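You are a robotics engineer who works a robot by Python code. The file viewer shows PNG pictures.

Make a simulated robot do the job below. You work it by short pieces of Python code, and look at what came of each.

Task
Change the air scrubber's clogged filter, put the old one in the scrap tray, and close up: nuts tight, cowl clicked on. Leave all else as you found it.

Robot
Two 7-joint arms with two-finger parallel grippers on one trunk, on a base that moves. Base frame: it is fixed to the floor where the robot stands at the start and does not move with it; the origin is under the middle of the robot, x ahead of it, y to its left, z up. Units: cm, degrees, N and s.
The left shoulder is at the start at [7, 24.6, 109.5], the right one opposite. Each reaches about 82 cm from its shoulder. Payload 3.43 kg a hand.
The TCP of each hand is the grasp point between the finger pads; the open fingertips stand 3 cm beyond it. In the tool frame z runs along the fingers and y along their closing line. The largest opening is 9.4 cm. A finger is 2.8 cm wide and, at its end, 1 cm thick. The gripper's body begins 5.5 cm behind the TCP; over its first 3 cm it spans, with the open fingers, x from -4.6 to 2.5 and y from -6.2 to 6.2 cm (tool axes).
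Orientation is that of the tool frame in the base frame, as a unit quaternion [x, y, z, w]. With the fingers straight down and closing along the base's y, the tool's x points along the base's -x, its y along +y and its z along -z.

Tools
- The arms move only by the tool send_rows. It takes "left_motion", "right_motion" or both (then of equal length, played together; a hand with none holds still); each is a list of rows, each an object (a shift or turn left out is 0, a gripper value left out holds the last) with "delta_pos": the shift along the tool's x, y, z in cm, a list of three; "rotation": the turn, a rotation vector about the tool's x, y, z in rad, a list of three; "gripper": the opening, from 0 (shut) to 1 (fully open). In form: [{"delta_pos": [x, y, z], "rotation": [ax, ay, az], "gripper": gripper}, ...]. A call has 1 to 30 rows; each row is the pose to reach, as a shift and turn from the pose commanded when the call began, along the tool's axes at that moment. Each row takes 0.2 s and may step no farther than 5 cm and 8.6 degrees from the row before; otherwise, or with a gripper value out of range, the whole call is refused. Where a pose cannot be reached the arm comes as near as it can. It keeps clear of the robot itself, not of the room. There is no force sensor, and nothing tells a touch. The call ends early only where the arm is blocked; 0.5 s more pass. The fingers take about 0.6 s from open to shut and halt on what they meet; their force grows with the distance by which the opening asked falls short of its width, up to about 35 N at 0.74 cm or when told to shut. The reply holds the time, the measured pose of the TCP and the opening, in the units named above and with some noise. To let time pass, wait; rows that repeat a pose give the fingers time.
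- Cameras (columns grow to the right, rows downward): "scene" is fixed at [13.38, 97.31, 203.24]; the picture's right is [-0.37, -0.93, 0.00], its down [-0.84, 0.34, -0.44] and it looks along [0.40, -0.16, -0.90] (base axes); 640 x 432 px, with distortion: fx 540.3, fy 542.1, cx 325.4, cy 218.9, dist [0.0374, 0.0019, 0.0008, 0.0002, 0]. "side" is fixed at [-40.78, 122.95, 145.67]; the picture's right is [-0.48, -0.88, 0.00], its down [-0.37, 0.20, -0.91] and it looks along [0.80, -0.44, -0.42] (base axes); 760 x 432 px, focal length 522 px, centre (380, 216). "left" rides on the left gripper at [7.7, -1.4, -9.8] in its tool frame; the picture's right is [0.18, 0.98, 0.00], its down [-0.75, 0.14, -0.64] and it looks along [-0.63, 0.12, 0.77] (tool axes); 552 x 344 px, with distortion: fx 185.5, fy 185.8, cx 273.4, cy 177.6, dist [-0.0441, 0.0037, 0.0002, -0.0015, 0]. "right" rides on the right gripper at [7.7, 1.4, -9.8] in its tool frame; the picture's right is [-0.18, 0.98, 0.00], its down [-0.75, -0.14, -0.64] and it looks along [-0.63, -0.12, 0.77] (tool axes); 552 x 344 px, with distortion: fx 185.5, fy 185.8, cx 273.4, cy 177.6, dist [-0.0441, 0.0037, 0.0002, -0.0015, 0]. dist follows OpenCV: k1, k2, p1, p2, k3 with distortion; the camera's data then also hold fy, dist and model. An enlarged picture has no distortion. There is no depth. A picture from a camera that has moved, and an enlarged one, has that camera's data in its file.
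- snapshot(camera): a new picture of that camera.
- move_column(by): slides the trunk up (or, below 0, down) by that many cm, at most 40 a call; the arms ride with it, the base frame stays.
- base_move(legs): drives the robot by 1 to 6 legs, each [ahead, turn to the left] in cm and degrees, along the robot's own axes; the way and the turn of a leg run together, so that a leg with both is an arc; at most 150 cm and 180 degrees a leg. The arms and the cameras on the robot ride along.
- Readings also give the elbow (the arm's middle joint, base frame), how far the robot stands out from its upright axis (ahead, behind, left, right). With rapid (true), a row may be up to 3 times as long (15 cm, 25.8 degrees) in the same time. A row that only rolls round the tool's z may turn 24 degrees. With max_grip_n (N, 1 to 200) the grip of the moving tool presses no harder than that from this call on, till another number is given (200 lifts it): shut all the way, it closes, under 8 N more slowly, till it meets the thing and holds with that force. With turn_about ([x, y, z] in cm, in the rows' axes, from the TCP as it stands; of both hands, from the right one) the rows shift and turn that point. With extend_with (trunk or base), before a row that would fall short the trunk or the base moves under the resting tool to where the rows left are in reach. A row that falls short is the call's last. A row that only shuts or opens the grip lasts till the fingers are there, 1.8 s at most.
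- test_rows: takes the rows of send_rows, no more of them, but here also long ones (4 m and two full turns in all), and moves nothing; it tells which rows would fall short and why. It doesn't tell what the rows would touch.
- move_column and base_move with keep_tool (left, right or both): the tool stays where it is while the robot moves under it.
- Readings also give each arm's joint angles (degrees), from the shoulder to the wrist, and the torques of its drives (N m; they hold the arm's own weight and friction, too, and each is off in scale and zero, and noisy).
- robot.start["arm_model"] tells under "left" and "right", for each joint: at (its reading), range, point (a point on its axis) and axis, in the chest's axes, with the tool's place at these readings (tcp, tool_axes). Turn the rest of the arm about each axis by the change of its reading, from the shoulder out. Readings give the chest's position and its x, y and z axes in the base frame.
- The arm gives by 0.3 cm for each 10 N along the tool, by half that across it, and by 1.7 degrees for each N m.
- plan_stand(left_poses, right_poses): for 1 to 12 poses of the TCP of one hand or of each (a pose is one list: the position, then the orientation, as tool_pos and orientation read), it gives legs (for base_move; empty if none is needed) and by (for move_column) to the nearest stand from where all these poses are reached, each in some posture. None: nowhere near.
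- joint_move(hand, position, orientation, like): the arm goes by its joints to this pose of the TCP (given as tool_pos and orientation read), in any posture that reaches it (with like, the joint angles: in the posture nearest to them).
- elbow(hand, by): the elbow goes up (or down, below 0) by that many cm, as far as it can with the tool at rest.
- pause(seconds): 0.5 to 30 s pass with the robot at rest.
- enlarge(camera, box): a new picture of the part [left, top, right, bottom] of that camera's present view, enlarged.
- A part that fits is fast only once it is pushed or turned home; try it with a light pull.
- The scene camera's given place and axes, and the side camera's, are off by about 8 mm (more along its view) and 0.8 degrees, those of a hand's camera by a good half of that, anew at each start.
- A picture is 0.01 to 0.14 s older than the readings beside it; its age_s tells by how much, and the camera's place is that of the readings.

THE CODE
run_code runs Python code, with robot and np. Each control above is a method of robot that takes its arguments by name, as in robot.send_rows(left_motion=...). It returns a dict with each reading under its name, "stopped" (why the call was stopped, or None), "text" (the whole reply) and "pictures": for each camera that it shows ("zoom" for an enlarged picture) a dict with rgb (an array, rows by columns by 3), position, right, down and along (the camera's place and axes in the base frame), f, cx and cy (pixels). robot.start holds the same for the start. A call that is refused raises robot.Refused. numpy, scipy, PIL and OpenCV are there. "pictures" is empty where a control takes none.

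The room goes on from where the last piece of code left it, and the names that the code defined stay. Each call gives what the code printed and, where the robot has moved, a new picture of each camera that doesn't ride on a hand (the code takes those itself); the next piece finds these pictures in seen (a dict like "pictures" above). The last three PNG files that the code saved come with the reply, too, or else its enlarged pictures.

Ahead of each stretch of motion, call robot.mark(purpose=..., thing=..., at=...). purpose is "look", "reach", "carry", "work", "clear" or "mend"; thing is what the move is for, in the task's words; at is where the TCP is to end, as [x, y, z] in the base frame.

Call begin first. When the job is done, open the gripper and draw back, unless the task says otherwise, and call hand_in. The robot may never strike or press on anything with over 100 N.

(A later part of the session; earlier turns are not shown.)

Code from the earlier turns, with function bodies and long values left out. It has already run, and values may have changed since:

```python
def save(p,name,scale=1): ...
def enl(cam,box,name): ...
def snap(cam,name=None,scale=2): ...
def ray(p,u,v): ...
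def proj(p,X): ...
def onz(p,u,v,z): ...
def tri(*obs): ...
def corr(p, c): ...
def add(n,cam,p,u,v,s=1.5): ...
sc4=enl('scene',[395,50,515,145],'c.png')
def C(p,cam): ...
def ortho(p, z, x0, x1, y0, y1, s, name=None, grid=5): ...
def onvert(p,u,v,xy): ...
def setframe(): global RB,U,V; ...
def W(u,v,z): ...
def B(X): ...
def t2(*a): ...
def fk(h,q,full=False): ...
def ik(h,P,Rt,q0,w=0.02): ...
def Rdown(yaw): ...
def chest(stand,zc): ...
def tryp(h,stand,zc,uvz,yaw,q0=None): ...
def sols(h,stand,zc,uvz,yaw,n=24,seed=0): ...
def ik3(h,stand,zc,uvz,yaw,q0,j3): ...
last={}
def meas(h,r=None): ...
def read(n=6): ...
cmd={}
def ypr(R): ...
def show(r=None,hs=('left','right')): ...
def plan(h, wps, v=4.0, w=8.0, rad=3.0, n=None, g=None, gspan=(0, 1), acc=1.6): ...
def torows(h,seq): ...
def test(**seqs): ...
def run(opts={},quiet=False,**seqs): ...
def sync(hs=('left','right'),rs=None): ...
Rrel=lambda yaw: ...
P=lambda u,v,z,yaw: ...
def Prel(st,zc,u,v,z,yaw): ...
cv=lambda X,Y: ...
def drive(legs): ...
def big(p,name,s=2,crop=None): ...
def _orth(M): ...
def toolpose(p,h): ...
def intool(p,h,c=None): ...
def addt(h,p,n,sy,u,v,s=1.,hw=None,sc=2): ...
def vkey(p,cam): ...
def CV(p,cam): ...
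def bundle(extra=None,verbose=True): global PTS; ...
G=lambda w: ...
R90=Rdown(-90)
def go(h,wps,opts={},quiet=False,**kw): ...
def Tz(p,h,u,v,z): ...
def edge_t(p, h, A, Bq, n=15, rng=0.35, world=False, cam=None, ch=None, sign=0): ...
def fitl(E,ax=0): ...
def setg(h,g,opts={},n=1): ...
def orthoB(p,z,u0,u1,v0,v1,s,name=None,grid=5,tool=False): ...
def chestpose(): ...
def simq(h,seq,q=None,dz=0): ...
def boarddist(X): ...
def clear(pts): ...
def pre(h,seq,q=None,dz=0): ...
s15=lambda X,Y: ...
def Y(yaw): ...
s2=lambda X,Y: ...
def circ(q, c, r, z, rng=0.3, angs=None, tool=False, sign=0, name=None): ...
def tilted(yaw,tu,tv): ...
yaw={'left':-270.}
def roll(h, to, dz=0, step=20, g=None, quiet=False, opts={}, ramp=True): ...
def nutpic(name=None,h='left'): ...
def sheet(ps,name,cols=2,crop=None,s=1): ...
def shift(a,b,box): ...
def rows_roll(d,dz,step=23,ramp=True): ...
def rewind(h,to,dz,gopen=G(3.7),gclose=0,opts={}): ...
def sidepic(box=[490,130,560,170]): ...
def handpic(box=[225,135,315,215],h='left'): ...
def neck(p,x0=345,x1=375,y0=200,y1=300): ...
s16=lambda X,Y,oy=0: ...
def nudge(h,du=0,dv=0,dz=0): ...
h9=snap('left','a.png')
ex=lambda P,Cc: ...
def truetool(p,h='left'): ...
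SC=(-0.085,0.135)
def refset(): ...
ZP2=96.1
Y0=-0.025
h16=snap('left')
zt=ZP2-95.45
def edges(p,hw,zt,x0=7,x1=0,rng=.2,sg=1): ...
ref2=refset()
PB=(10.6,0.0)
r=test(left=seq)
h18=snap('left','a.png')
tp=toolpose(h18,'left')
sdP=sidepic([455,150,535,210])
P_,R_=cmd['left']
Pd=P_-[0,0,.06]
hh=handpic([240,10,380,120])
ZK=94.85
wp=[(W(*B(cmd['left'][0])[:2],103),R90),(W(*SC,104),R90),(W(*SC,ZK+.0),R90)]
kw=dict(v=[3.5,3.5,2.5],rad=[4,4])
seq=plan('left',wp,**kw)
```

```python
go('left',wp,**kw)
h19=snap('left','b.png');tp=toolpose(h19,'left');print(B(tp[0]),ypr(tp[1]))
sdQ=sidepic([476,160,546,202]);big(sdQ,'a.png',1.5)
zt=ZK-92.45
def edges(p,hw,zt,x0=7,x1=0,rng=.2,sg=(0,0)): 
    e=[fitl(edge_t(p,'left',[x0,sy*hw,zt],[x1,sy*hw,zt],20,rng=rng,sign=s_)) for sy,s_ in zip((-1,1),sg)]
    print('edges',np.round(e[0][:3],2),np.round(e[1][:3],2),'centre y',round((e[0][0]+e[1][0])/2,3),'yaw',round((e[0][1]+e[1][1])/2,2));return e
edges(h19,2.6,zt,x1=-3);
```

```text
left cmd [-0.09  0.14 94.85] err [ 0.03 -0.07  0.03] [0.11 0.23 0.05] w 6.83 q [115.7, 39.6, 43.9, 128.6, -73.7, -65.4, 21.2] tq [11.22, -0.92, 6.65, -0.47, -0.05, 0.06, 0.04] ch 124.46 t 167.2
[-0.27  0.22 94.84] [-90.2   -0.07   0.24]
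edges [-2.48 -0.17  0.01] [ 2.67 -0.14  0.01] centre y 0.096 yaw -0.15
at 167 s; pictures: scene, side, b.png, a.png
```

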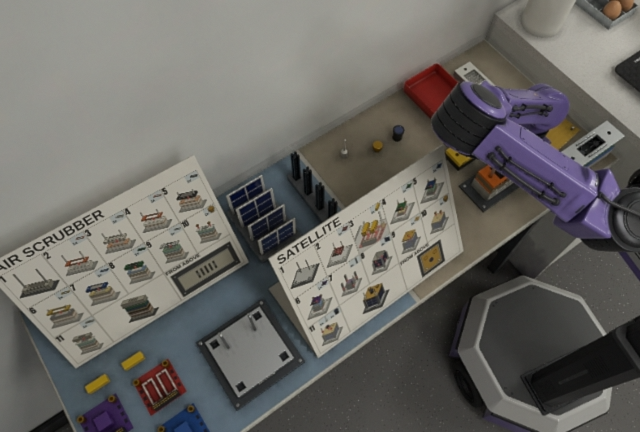

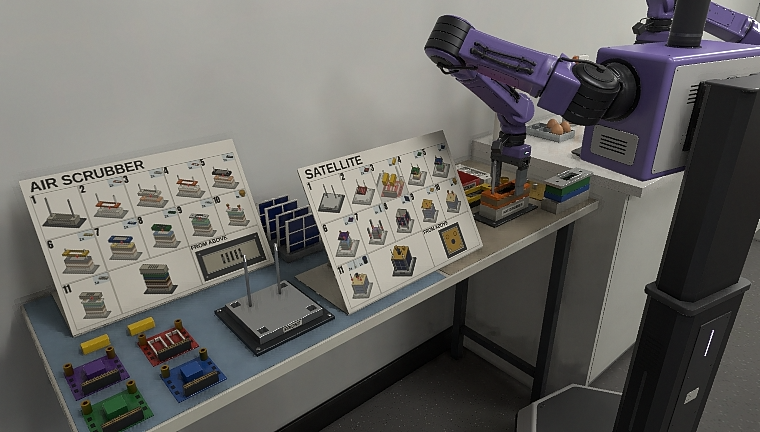

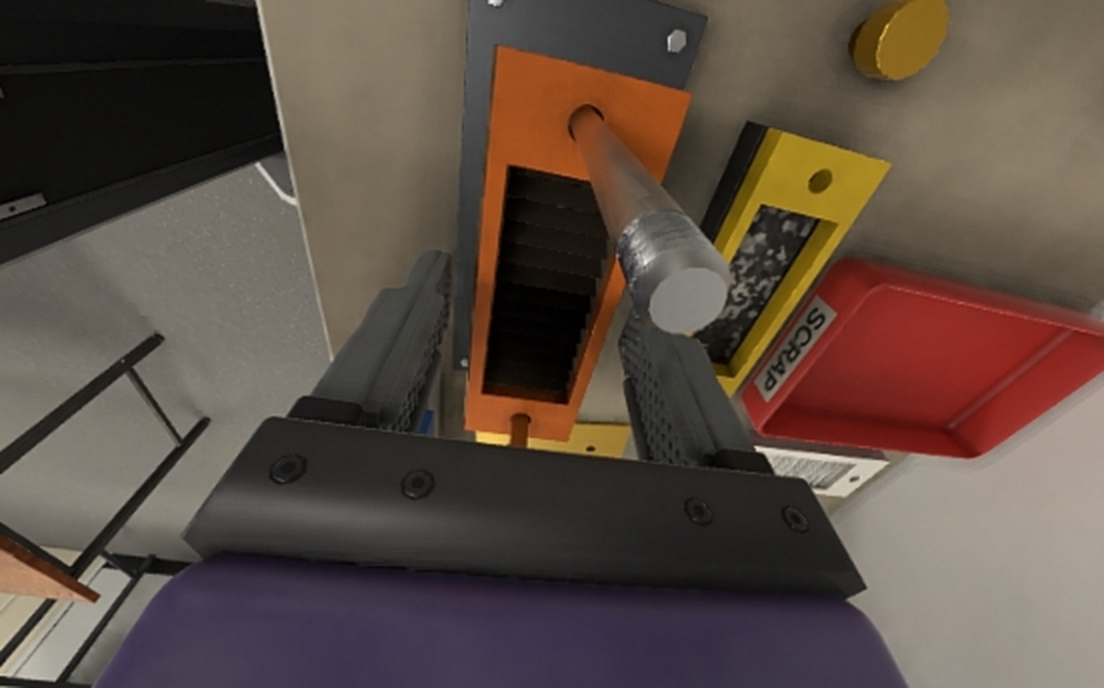

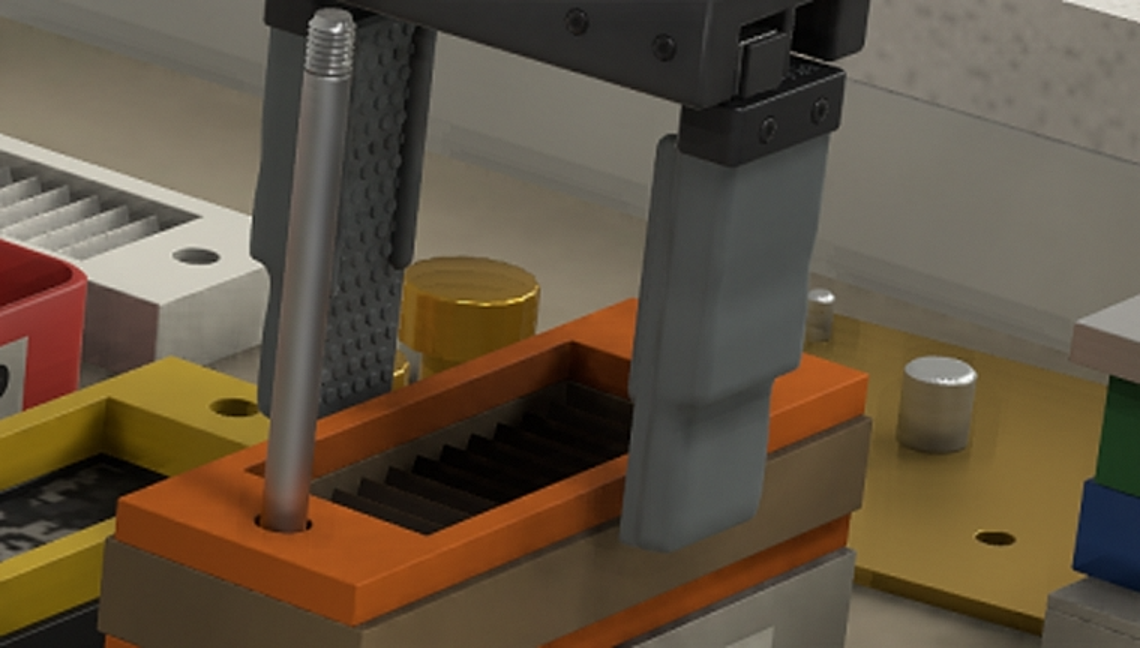

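```python
SQ=CV(sdQ,'side')
tipz=B(onvert(SQ,*s15(621,541),W(-3.68,1.52,0)[:2]));ft=B(onvert(SQ,*s15(363,630),W(-2.8,7.6,0)[:2]));print('tip',tipz,'filter top',ft,'gasket top',B(onvert(SQ,*s15(357,584),W(-2.65,7.5,0)[:2])))
print('rod tip',Tz(h19,'left',*s2(689,300),ZK-101.67))
assert .08<tipz[2]-ft[2]<.45
nudge('left',-.11,0,0)
robot.mark(purpose='carry',thing='upper gasket',at=[float(x) for x in W(*PB,91.3)])
r=run(left=[(W(*SC,ZK),R90,G(6.0)),(W(*SC,ZK),R90,0)])
print('w',r['left_width'])
assert r['left_width']<5.35
go('left',[(W(*SC,ZK+1.5),R90),(W(*SC,105.45),R90)],v=[1,2.2],rad=0,acc=1.0)
ref3=refset();big(ref3['side'],'a.png',1.5);big(ref3['hand'],'b.png')
tp=toolpose(ref3['hand'],'left');print(B(tp[0]),ypr(tp[1]))
hh=handpic([240,10,380,120]);big(hh,'c.png');print(circ(intool(hh,'left'),(6.1,0),.5,zt,rng=.12,tool=True));edges(ref3['hand'],2.6,zt,x1=-3);
```

```text
tip [-3.7   1.51 91.98] filter top [-2.84  7.57 91.72] gasket top [-2.59  7.54 92.49]
rod tip [ 6.18  0.11 -6.82]
left uvz [-0.08  0.08 94.74] yaw,tilt [-89.95  -0.23   0.11] w 5.09 q [115.7, 39.5, 44.0, 128.4, -73.7, -65.3, 21.0] el [ -1.  28. 133.]
t 168.2 chest [24.13, 13.7, 124.46] stopped None
w 5.09
left cmd [ -0.09   0.14 105.45] err [ 0.32  0.01 -0.11] [0.11 0.23 0.05] w 5.09 q [130.8, 45.0, 49.4, 132.1, -52.2, -77.5, 17.3] tq [11.21, -1.9, 7.41, -2.62, 0.1, -0.1, -0.03] ch 124.32 t 170.3
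[  0.1    0.23 105.36] [-90.03   0.01   0.23]
[ 6.15 -0.03  0.49  0.  ]
edges [-2.63  0.2   0.02] [ 2.53 -0.12  0.01] centre y -0.049 yaw 0.04
at 170 s; pictures: scene, side, a.png, b.png, c.png
```

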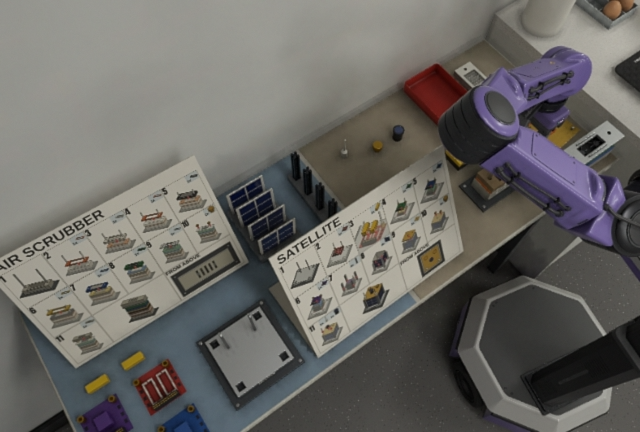

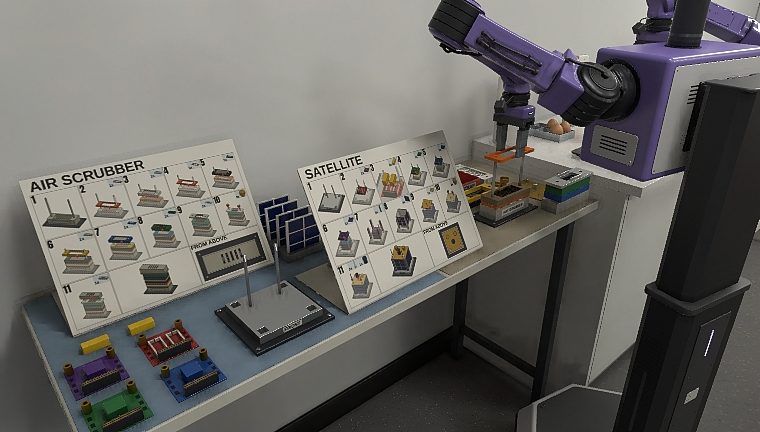

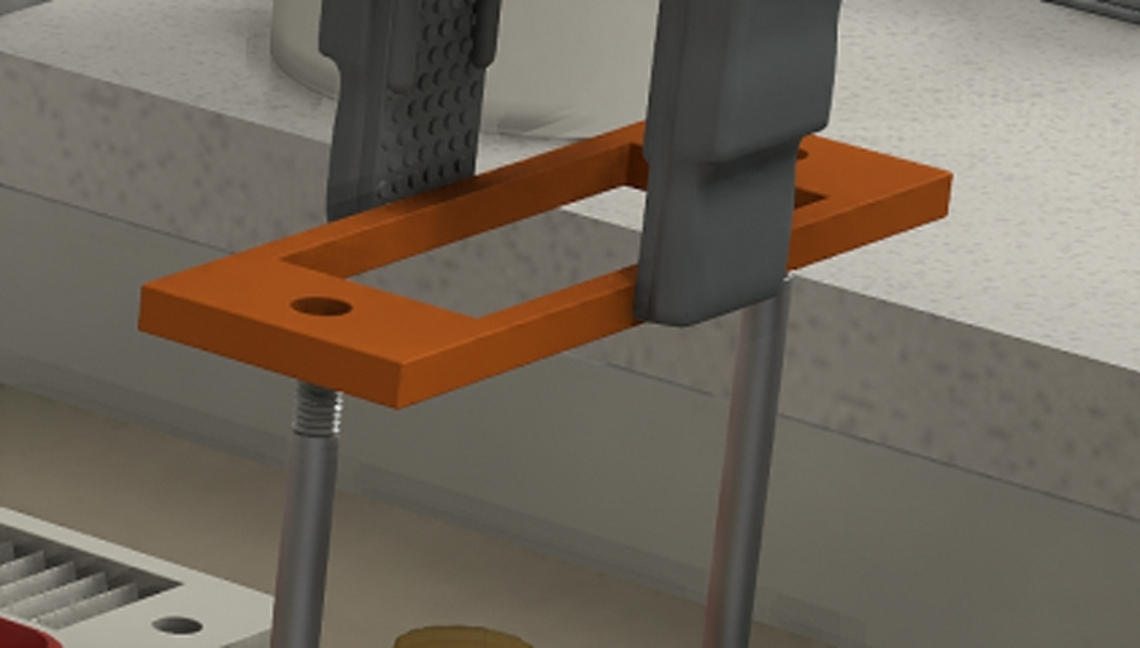

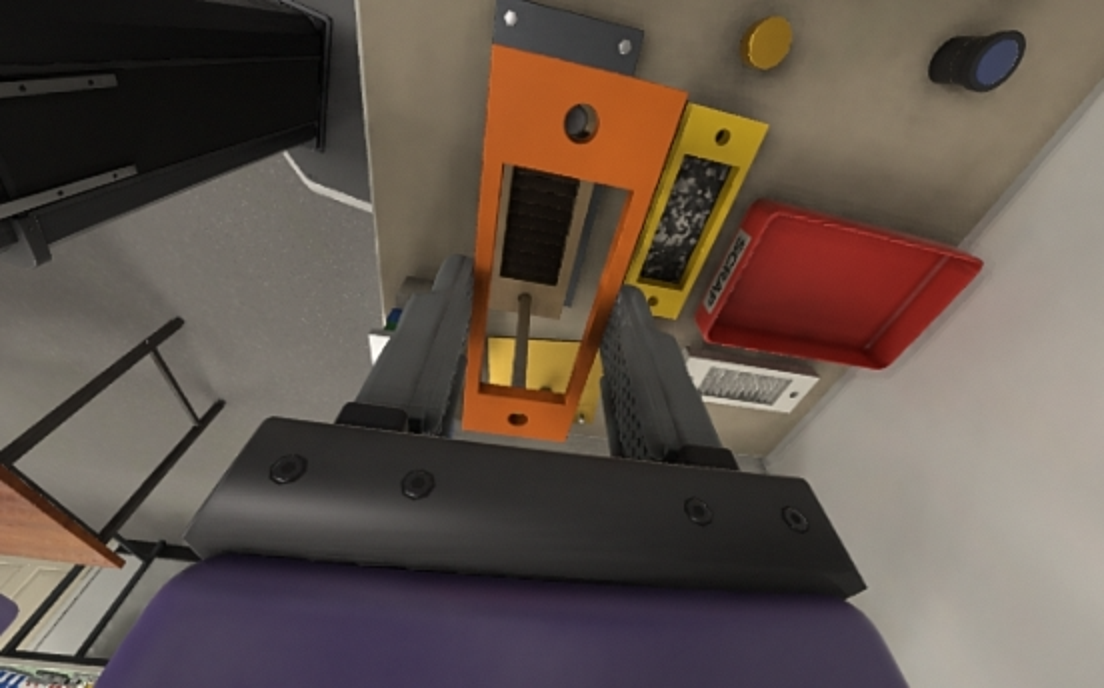

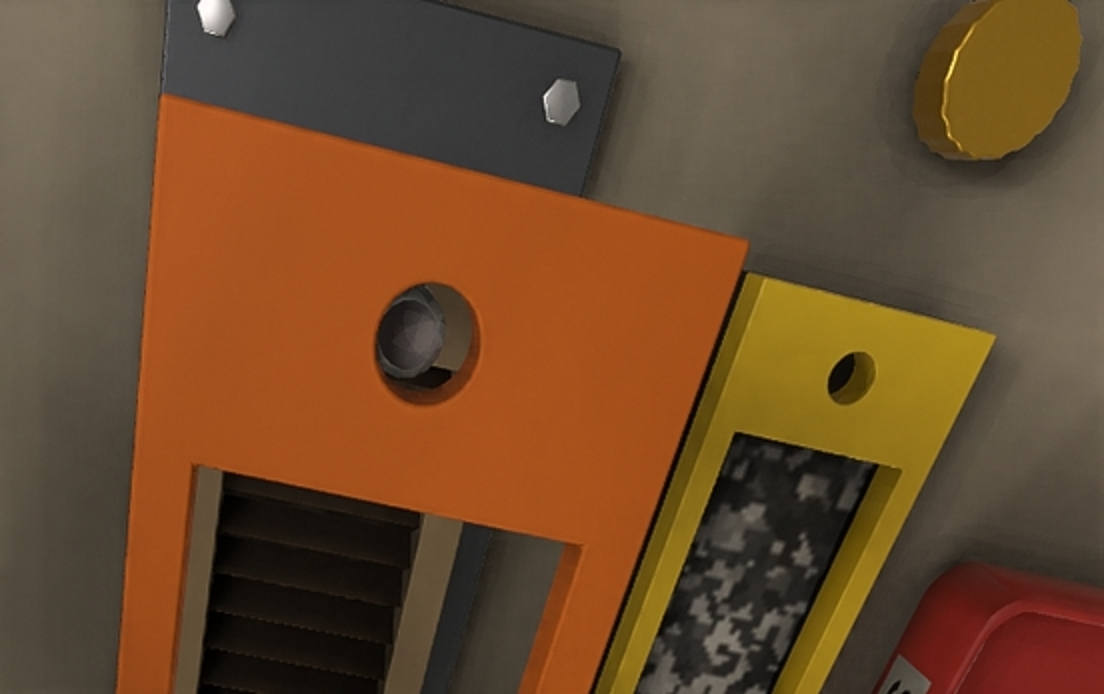

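```python
print('rod tip',Tz(hh,'left',*s2(409,338),105.4-101.67))
PG=(10.5,-0.15)
wp=[(W(*SC,107),R90),(W(*PG,105.5),R90),(W(*PG,93.3),R90),(W(*PG,91.22),R90)]
kw=dict(v=[2,3.5,3.5,.8],rad=[.8,4,0],acc=1.4)
seq=plan('left',wp,**kw);pre('left',seq)
go('left',wp,**kw)
h20=handpic([240,10,380,120]);sdR=sidepic([455,150,535,210])
setg('left',G(6.8));PGcmd=B(cmd['left'][0])
h21=handpic([240,10,380,120]);sdS=sidepic([455,150,535,210])
print([circ(intool(p,'left'),(6.1,0),.5,2.4,rng=.12,tool=True) for p in(h20,h21)])
ZF=93.55
robot.mark(purpose='reach',thing='clogged filter',at=[float(x) for x in W(*SC,ZF)])
wp=[(W(*PG,103),R90),(W(*SC,104),R90),(W(*SC,ZF+1.5),R90)]
go('left',wp,v=[3.5,3.5,2.5],rad=[4,4])
h22=snap('left','b.png');tp=toolpose(h22,'left');print(B(tp[0]),ypr(tp[1]))
edges(h22,2.75,ZF+1.5-91.67,x1=-3);
sheet([h20,h21,sdR,sdS],'a.png')
```

```text
rod tip [ 6.03 -0.09  3.73]
pred q [106.  36.  47. 105. -67. -64.   2.] el [  0.  26. 129.] max ik err 0.0 board clearance 6.0
left cmd [10.5  -0.15 91.22] err [ 0.34 -0.01 -0.02] [0.11 0.23 0.05] w 5.09 q [105.3, 35.6, 47.6, 104.2, -67.1, -64.7, 1.8] tq [14.31, -0.89, 7.68, -1.37, -0.07, 0.06, 0.01] ch 124.63 t 173.1
left w 6.78 pos [10.85 -0.18 91.18] tq [14.25, -0.82, 7.74, -1.24, 0.03, -0.05, 0.0] t 173.6
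[array([ 6.14, -0.03,  0.48,  0.  ]), array([ 6.14, -0.04,  0.48,  0.  ])]
left cmd [-0.09  0.14 95.05] err [ 0.54  0.23 -0.04] [0.11 0.23 0.05] w 6.78 q [115.7, 40.3, 44.4, 128.1, -72.9, -66.1, 20.2] tq [11.26, -1.04, 6.64, -0.45, -0.06, 0.05, 0.02] ch 124.32 t 176.3
[ 0.2   0.27 95.14] [-90.03  -0.14   0.1 ]
edges [-2.67 -1.02  0.13] [ 2.82 -0.62  0.04] centre y 0.077 yaw -0.82
at 176 s; pictures: scene, side, b.png, a.png
```

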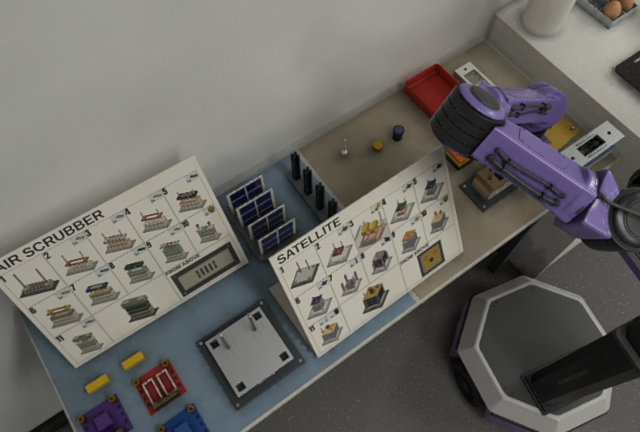

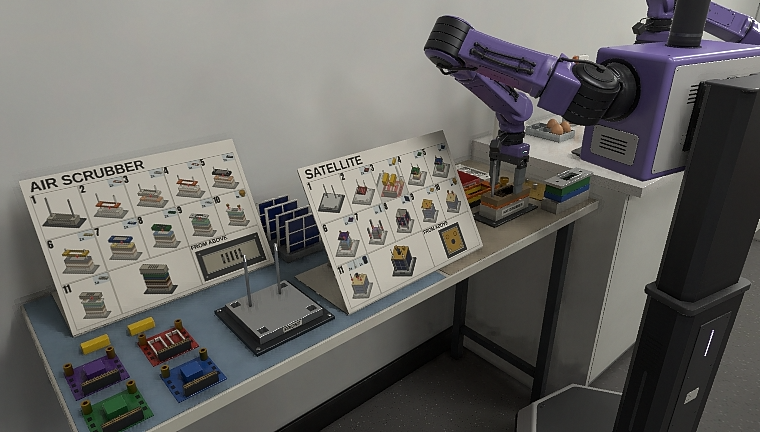

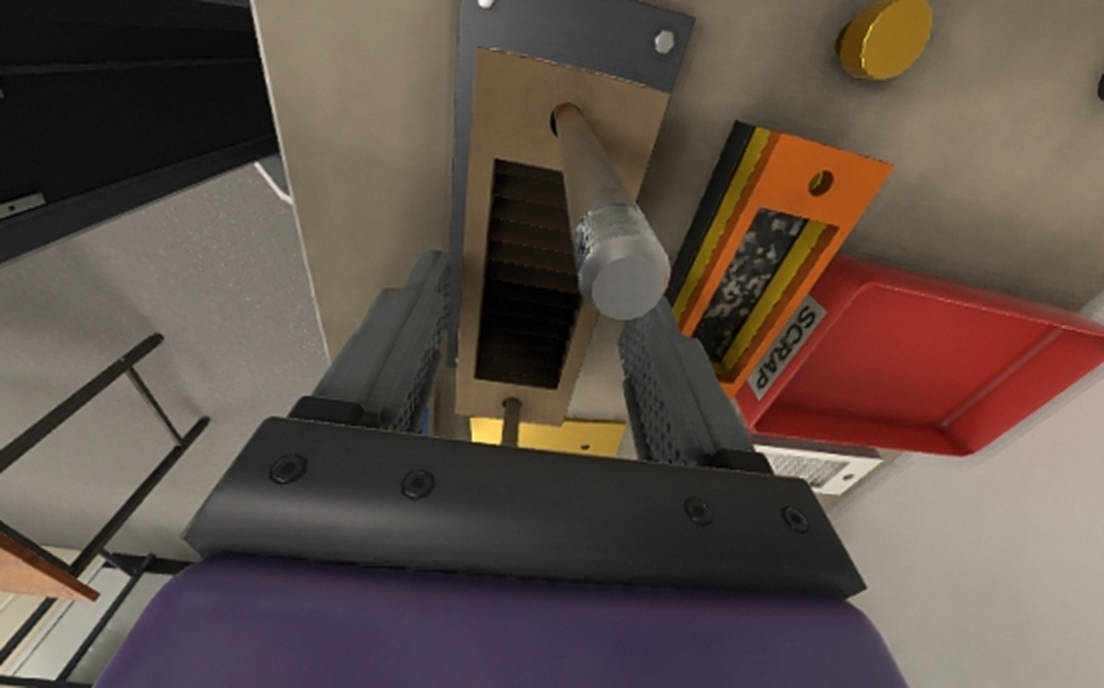

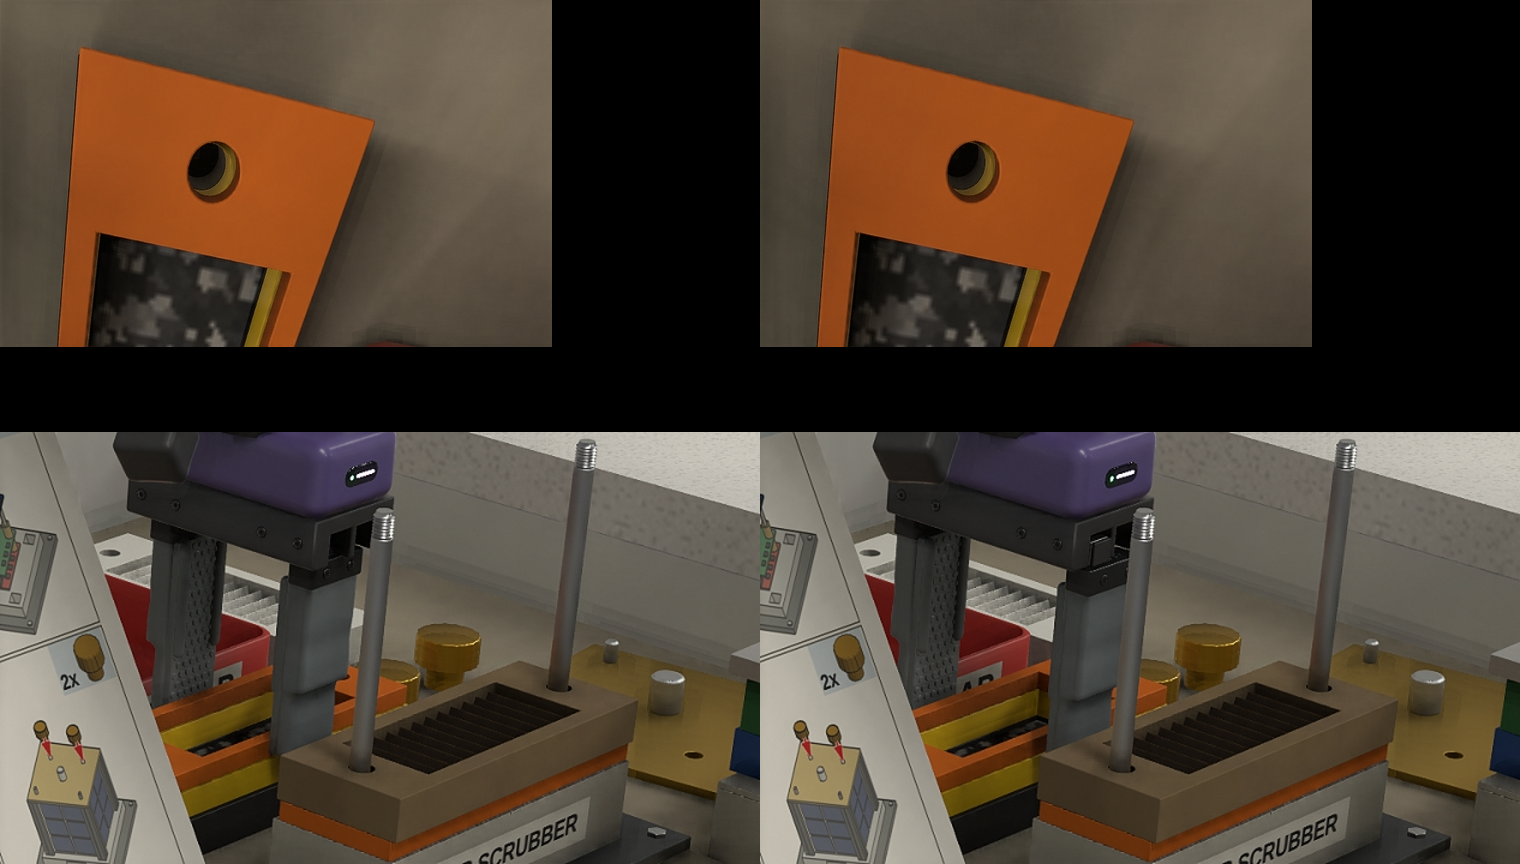

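```python
rt=Tz(h22,'left',*s2(629,285),95.08-101.67);print('rod tip',rt,'hole',circ(intool(h22,'left'),(6.1,-.35),.5,95.08-91.67,rng=.15,tool=True,angs=np.arange(-130,10,5)))
nudge('left',du=-(rt[1]-Y0),dv=-(rt[0]-6.165))
go('left',[(W(*SC,ZF),R90)],v=1.2)
h23=snap('left','b.png');tp=toolpose(h23,'left');print(B(tp[0]),ypr(tp[1]))
sdT=sidepic([470,140,550,205]);big(sdT,'a.png',1.5)
```

```text
rod tip [ 6.1  -0.31 -6.59] hole [ 6.03 -0.41  0.49  0.01]
left cmd [-0.09  0.14 93.55] err [-0.15  0.06 -0.08] [0.11 0.23 0.05] w 6.78 q [113.7, 38.8, 43.5, 127.6, -76.1, -64.1, 21.7] tq [11.33, -1.14, 6.62, -0.28, -0.07, 0.05, 0.04] ch 124.32 t 177.4
[-0.29  0.07 93.68] [-90.02   0.01   0.14]
at 177 s; pictures: scene, side, b.png, a.png
```

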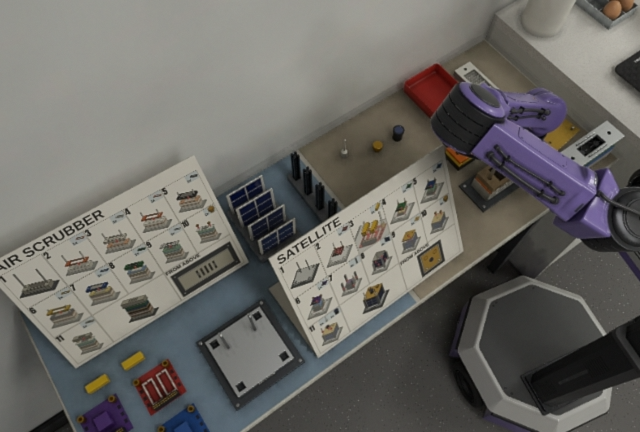

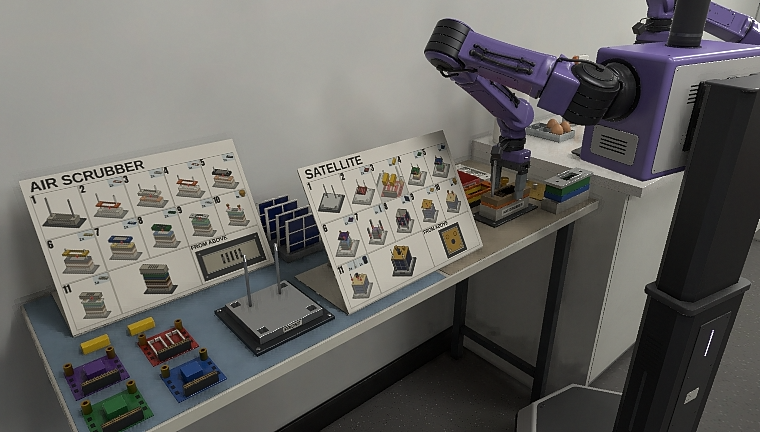

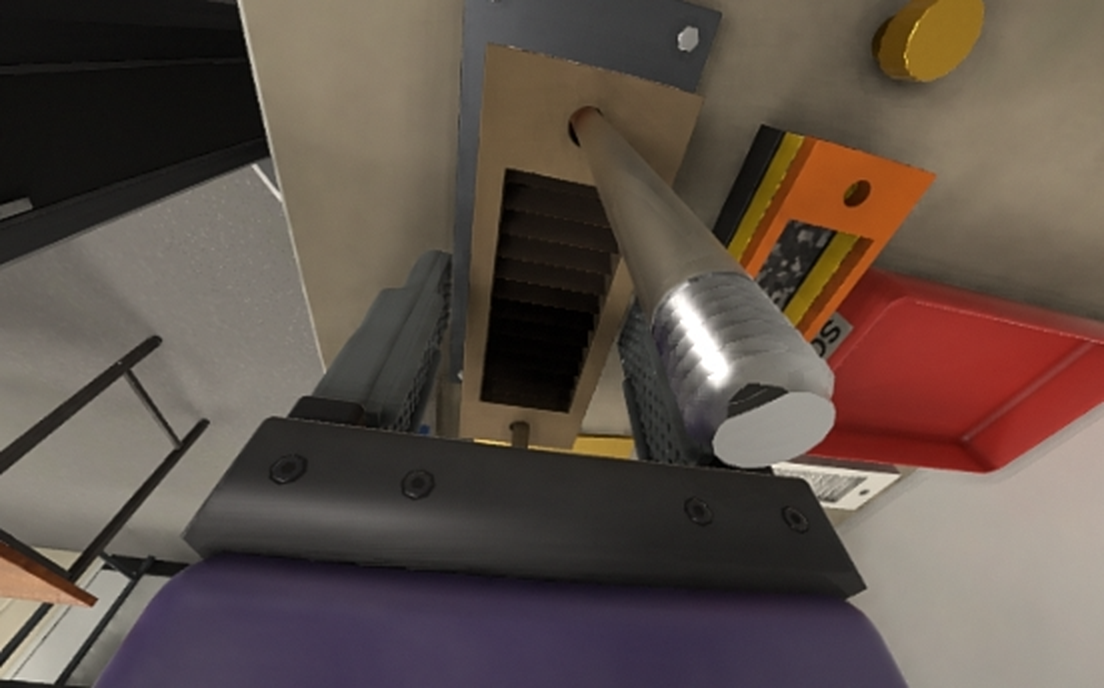

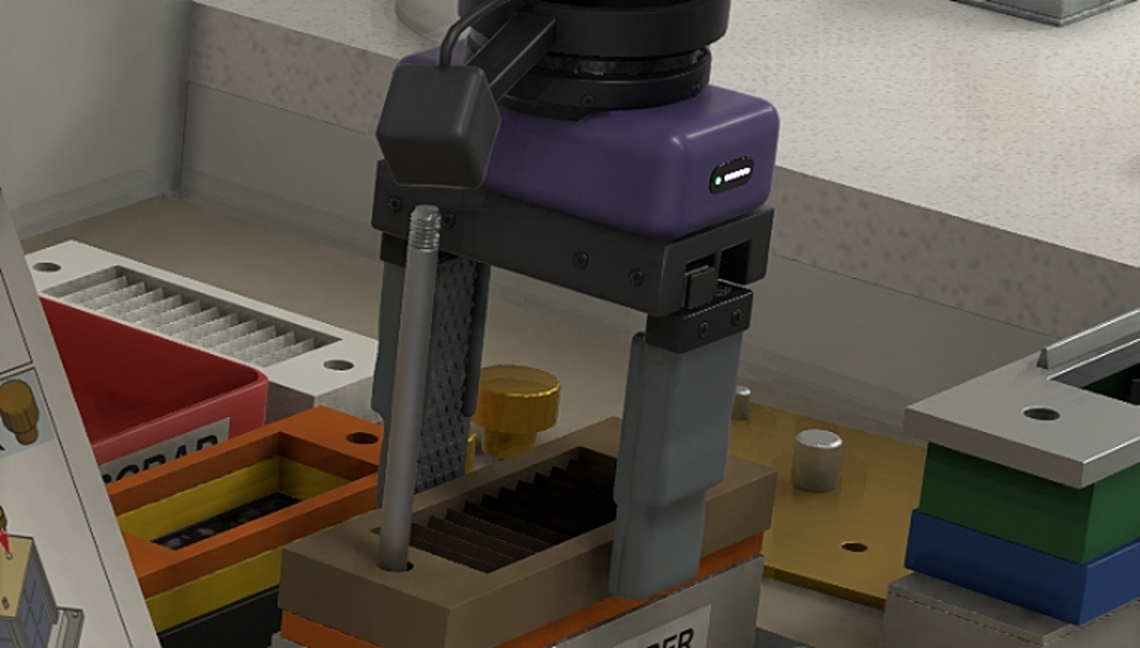

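```python
print('hole',circ(intool(h23,'left'),(6.1,0.05),.5,93.6-91.67,rng=.15,tool=True,angs=np.arange(-130,10,5)))
S4=CV(sc4,'scene');print('tray rim',[B(onz(S4,*uv,88.1))[:2] for uv in [(237,60),(88,147),(305,373),(464,272)]])
print('rim from hand',[B(onz(CV(h9,'left'),*s2(*uv),88.1))[:2] for uv in [(765,203),(980,252),(884,361),(706,334)]])
PT=(26.2,-3.5)
wp=[(W(*SC,ZF+1.5),R90),(W(*SC,108),R90),(W(14,-2,107.5),Y(-42)),(W(*PT,100),Y(0)),(W(*PT,91.5),Y(0)),(W(*PT,89.15),Y(0))]
kw=dict(v=[1,2.5,3.5,3.5,3,.9],rad=[0,1.5,4,3,0],acc=1.3,w=8.3)
seq=plan('left',wp,**kw);pre('left',seq);r=test(left=seq);print(len(seq));assert 'every row' in r['text']
robot.mark(purpose='carry',thing='clogged filter',at=[float(x) for x in W(*PT,89.15)])
setg('left',0);assert 5.3<last['left_width']<5.7
h24=handpic([240,10,380,120])
go('left',wp,**kw);yaw['left']=0.
h25=snap('left','a.png');tp=toolpose(h25,'left');print(B(tp[0]),ypr(tp[1]))
h25a=handpic([240,10,380,120]);print([circ(intool(p,'left'),(6.1,0),.5,1.93,rng=.12,tool=True,angs=a) for p,a in((h24,np.arange(-130,10,5)),(h25a,None))])
sdU=sidepic([440,140,540,215]);big(sdU,'b.png',1.5)
```

```text
hole [6.17 0.04 0.48 0.01]
tray rim [array([36.11, -9.16]), array([36.05,  2.32]), array([16.62,  2.49]), array([16.7 , -9.57])]
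rim from hand [array([15.7 ,  2.36]), array([35.81,  2.81]), array([36.43, -9.04]), array([16.72, -9.44])]
pred q [ 96.  11.  40.  53. -33. -67.  58.] el [  2.  13. 125.] max ik err 0.0 board clearance 7.7
every row is in reach
25
left w 5.47 pos [ 0.08  0.08 93.58] tq [11.18, -0.94, 5.96, 0.93, 0.38, -0.06, 0.02] t 178.3
left cmd [26.2  -3.5  89.15] err [-0.2   0.1  -0.07] [-0.1   0.13  0.2 ] w 5.47 q [96.1, 10.1, 37.9, 53.1, -30.6, -66.0, 57.2] tq [18.44, -0.33, 4.21, -4.19, -0.04, 0.11, 0.05] ch 124.36 t 183.9
[25.99 -3.52 89.12] [ 0.14 -0.1  -0.14]
[array([ 6.15, -0.02,  0.5 ,  0.  ]), array([ 6.16, -0.02,  0.48,  0.  ])]
at 184 s; pictures: scene, side, a.png, b.png
```

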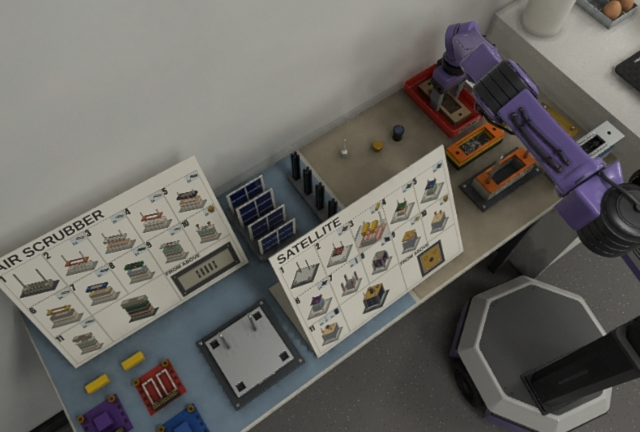

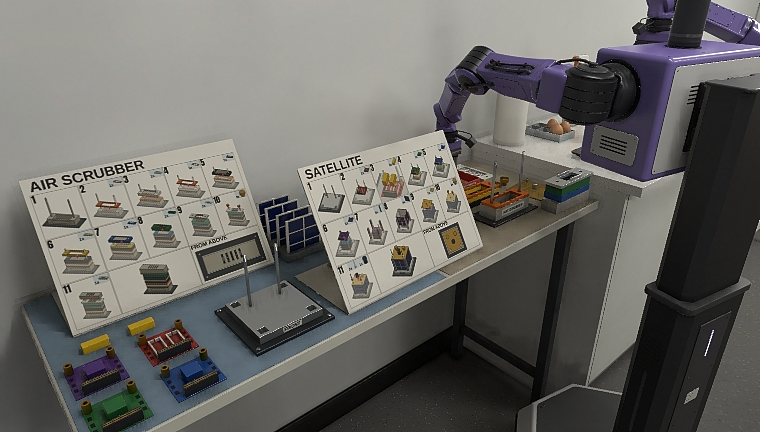

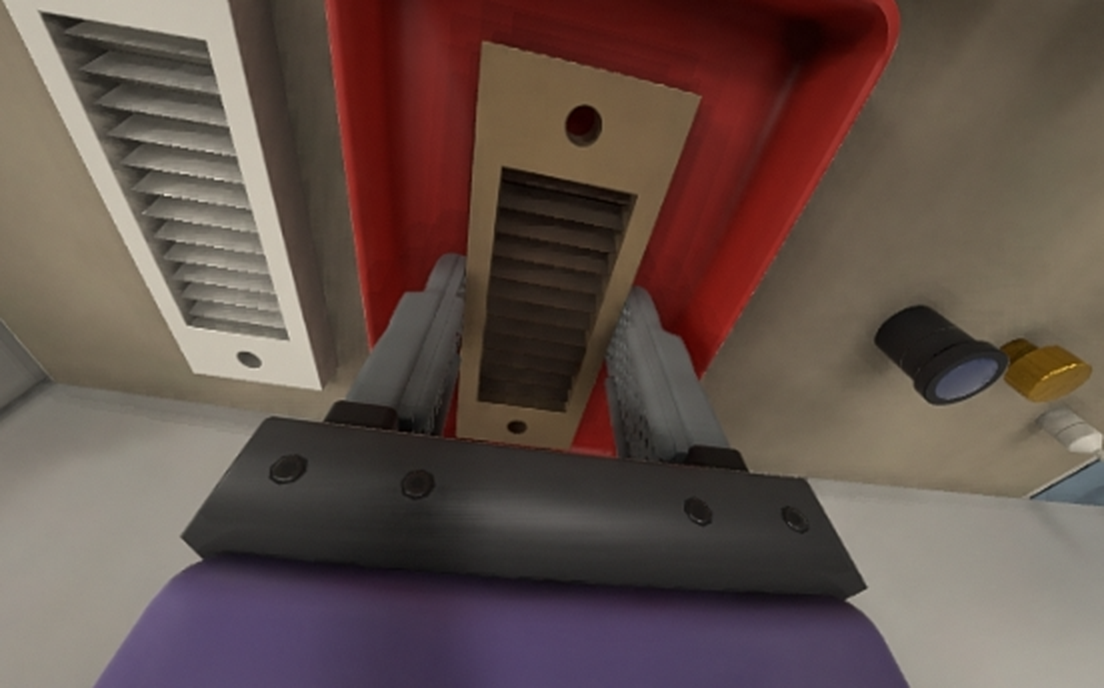

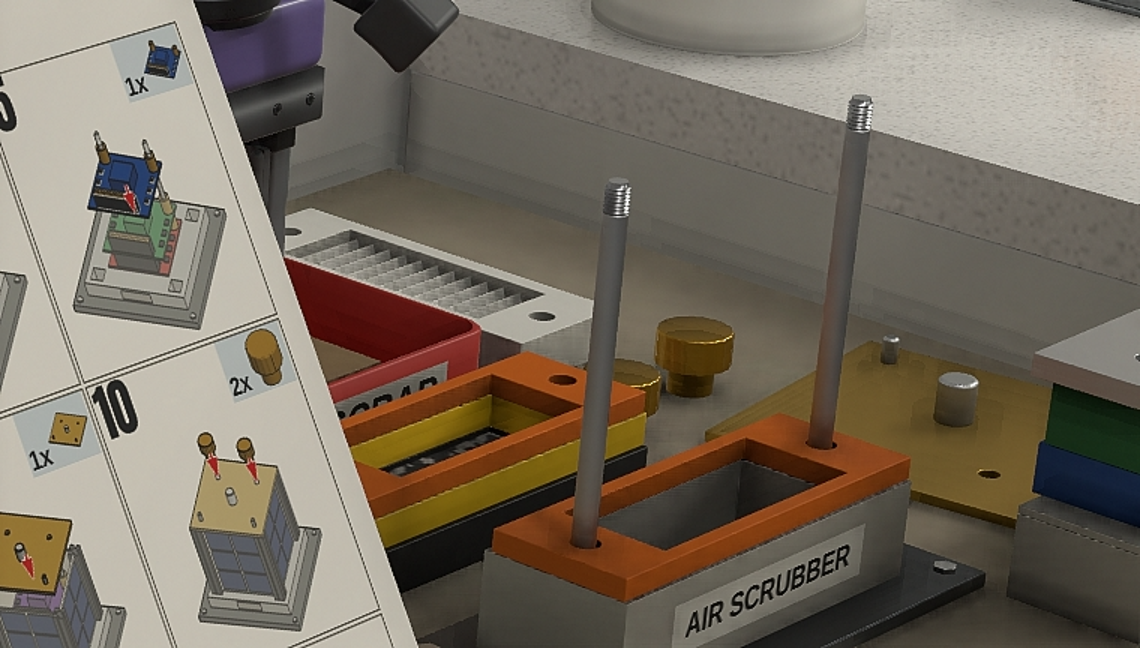

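```python
P_,R_=cmd['left'];Pd=P_-[0,0,.08]
run(left=[(Pd,R_,None),(Pd,R_,G(6.6))])
hh=handpic([240,10,380,120]);print('old filter hole',circ(intool(hh,'left'),(6.1,0),.5,1.93,rng=.12,tool=True))
nudge('left',-.2,.03,0)
NF=(24.48,-15.11);ZNF=88.82
robot.mark(purpose='reach',thing='new filter',at=[float(x) for x in W(*NF,ZNF)])
wp=[(W(*B(cmd['left'][0])[:2],94.5),Y(0)),(W(*NF,95),Y(0)),(W(*NF,91.3),Y(0))]
kw=dict(v=[3,3.5,2],rad=[2.5,2.5])
seq=plan('left',wp+[(W(*NF,ZNF),Y(0))],v=3);pre('left',seq);r=test(left=seq);assert 'every row' in r['text']
go('left',wp,**kw)
h26=snap('left','a.png');tp=toolpose(h26,'left');print(B(tp[0]),ypr(tp[1]))
zt=91.3-86.89
h26a=handpic([240,10,380,120]);h26b=handpic([200,130,320,230])
print('near',circ(intool(h26a,'left'),(6.17,0),.5,zt,rng=.3,tool=True),'far',circ(intool(h26b,'left'),(-6.17,0),.5,zt,rng=.3,tool=True));edges(h26,2.77,zt,x1=-7,rng=.3,sg=(-1,-1) if 0 else (1,-1));
sheet([h26a,h26b],'b.png',s=1.3)
```

```text
left uvz [26.11 -3.44 88.91] yaw,tilt [ 0.2  -0.24 -0.09] w 6.57 q [95.9, 10.0, 37.9, 53.0, -30.6, -65.9, 57.1] el [  2.  13. 125.]
t 184.6 chest [24.15, 13.67, 124.35] stopped None
old filter hole [6.13 0.02 0.49 0.  ]
pred q [ 86.  -9.  41.  28. -25. -77.  63.] el [ -0.   4. 120.] max ik err 0.0 board clearance 8.5
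every row is in reach
left cmd [ 24.48 -15.11  91.3 ] err [ 0.29 -0.09 -0.24] [-0.09  0.24  0.2 ] w 6.57 q [89.3, -7.7, 40.9, 31.8, -23.6, -78.0, 64.0] tq [19.7, 0.56, 3.02, -5.33, -0.06, 0.05, 0.03] ch 124.57 t 187.0
[ 24.46 -15.11  91.25] [ 0.16 -0.16 -0.01]
near [6.21 0.01 0.48 0.  ] far [-6.23 -0.01  0.49  0.  ]
edges [-2.99  0.5   0.01] [ 2.94 -0.26  0.01] centre y -0.021 yaw 0.12
at 187 s; pictures: scene, side, a.png, b.png
```

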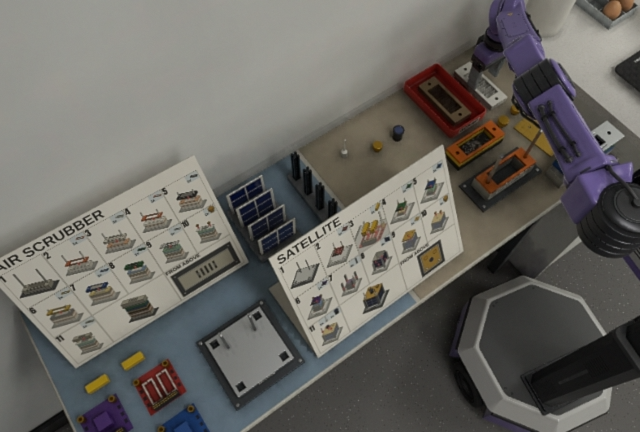

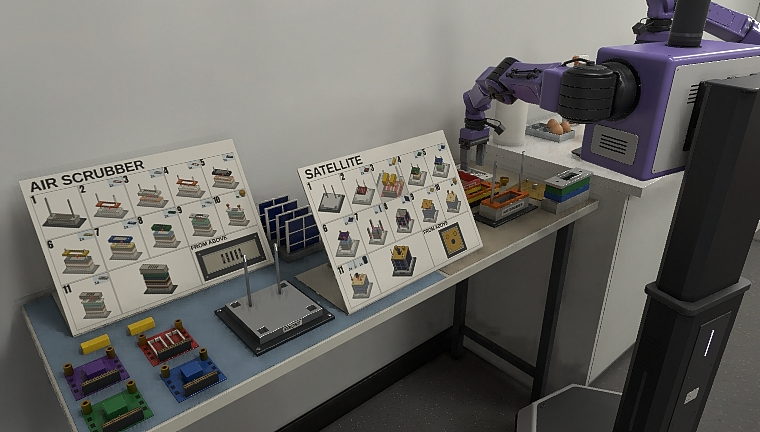

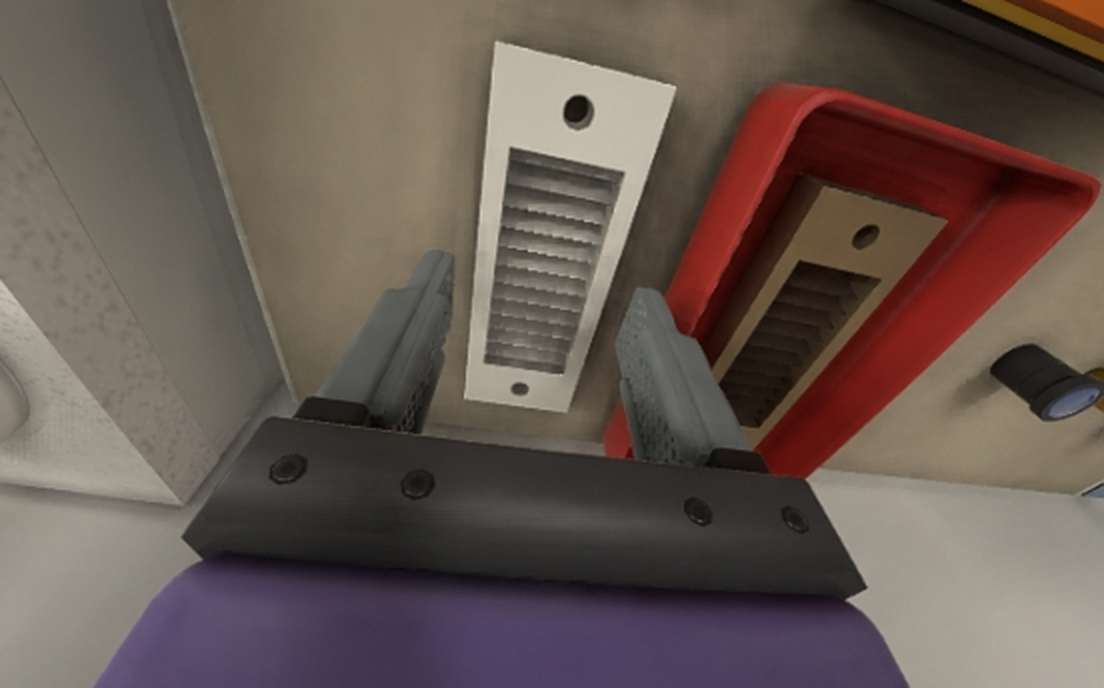

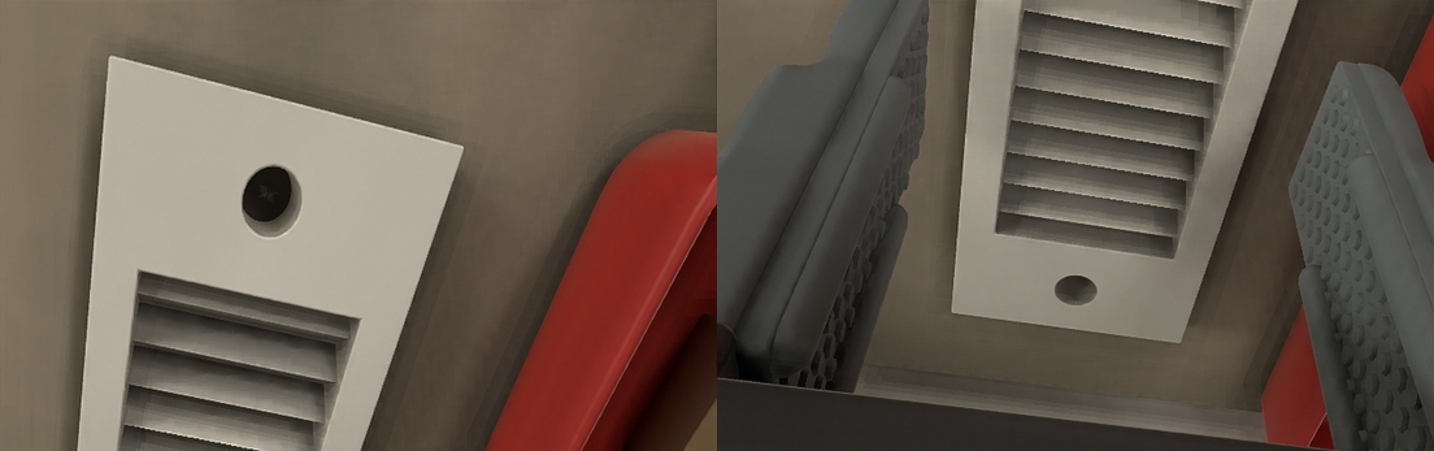

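```python
nudge('left',0.05,0,-.1)
go('left',[(W(*NF,ZNF),Y(0))],v=1.2)
robot.mark(purpose='carry',thing='new filter',at=[float(x) for x in W(*SC,ZF)])
setg('left',0);assert 5.3<last['left_width']<5.7
h27a=handpic([240,10,380,120]);h27b=handpic([200,150,320,235])
def holes(zt,far=True):
    a=handpic([240,10,380,120]);n=circ(intool(a,'left'),(6.17,0),.5,zt,rng=.25,tool=True);print('near',n,end=' ')
    if far: b=handpic([210,160,310,230]);print('far',circ(intool(b,'left'),(-6.17,0),.5,zt,rng=.25,tool=True),end='')
    print();return a,n
holes(1.93)
wp=[(W(*NF,97),Y(0)),(W(19,-10.5,107),Y(-32)),(W(6,-2,109),Y(-80)),(W(*SC,109),R90),(W(*SC,106.0),R90)]
kw=dict(v=[2.5,3.5,3.5,3,1.2],rad=[3,4,3,1.5],acc=1.3,w=8.3)
seq=plan('left',wp,**kw);pre('left',seq);r=test(left=seq);assert 'every row' in r['text']
go('left',wp,**kw);yaw['left']=-90.
a,n=holes(1.93);cur=refset();tp=toolpose(a,'left');print(B(tp[0]),ypr(tp[1]))
hz=handpic([265,40,320,85]);big(hz,'a.png');big(cur['side'],'b.png',1.5);big(cur['hand'],'c.png')
```

```text
left cmd [ 24.48 -15.11  88.82] err [ 0.15 -0.   -0.01] [-0.09  0.24  0.2 ] w 6.57 q [84.7, -9.6, 40.3, 25.9, -23.6, -77.8, 62.2] tq [18.68, -0.89, 2.46, -5.42, -0.05, 0.06, 0.03] ch 124.57 t 188.2
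left w 5.49 pos [ 24.64 -15.14  88.79] tq [18.65, -0.69, 2.54, -5.31, 0.08, -0.07, 0.03] t 189.1
near [ 6.15 -0.01  0.48  0.  ] far [-6.12 -0.04  0.49  0.01]
pred q [131.  45.  50. 132. -51. -78.  18.] el [ -5.  31. 138.] max ik err 0.0 board clearance 12.2
every row is in reach
left cmd [ -0.09   0.14 106.  ] err [ 0.04 -0.05  0.07] [0.34 0.13 0.05] w 5.49 q [130.3, 45.9, 51.7, 132.1, -50.6, -80.2, 18.5] tq [10.45, -1.22, 7.07, -2.3, -0.07, 0.05, 0.02] ch 124.4 t 193.6
near [ 6.15 -0.01  0.48  0.  ] far [-6.11 -0.03  0.48  0.  ]
[ -0.21   0.1  106.3 ] [-90.01  -0.06   0.2 ]
at 194 s; pictures: scene, side, a.png, b.png, c.png
```

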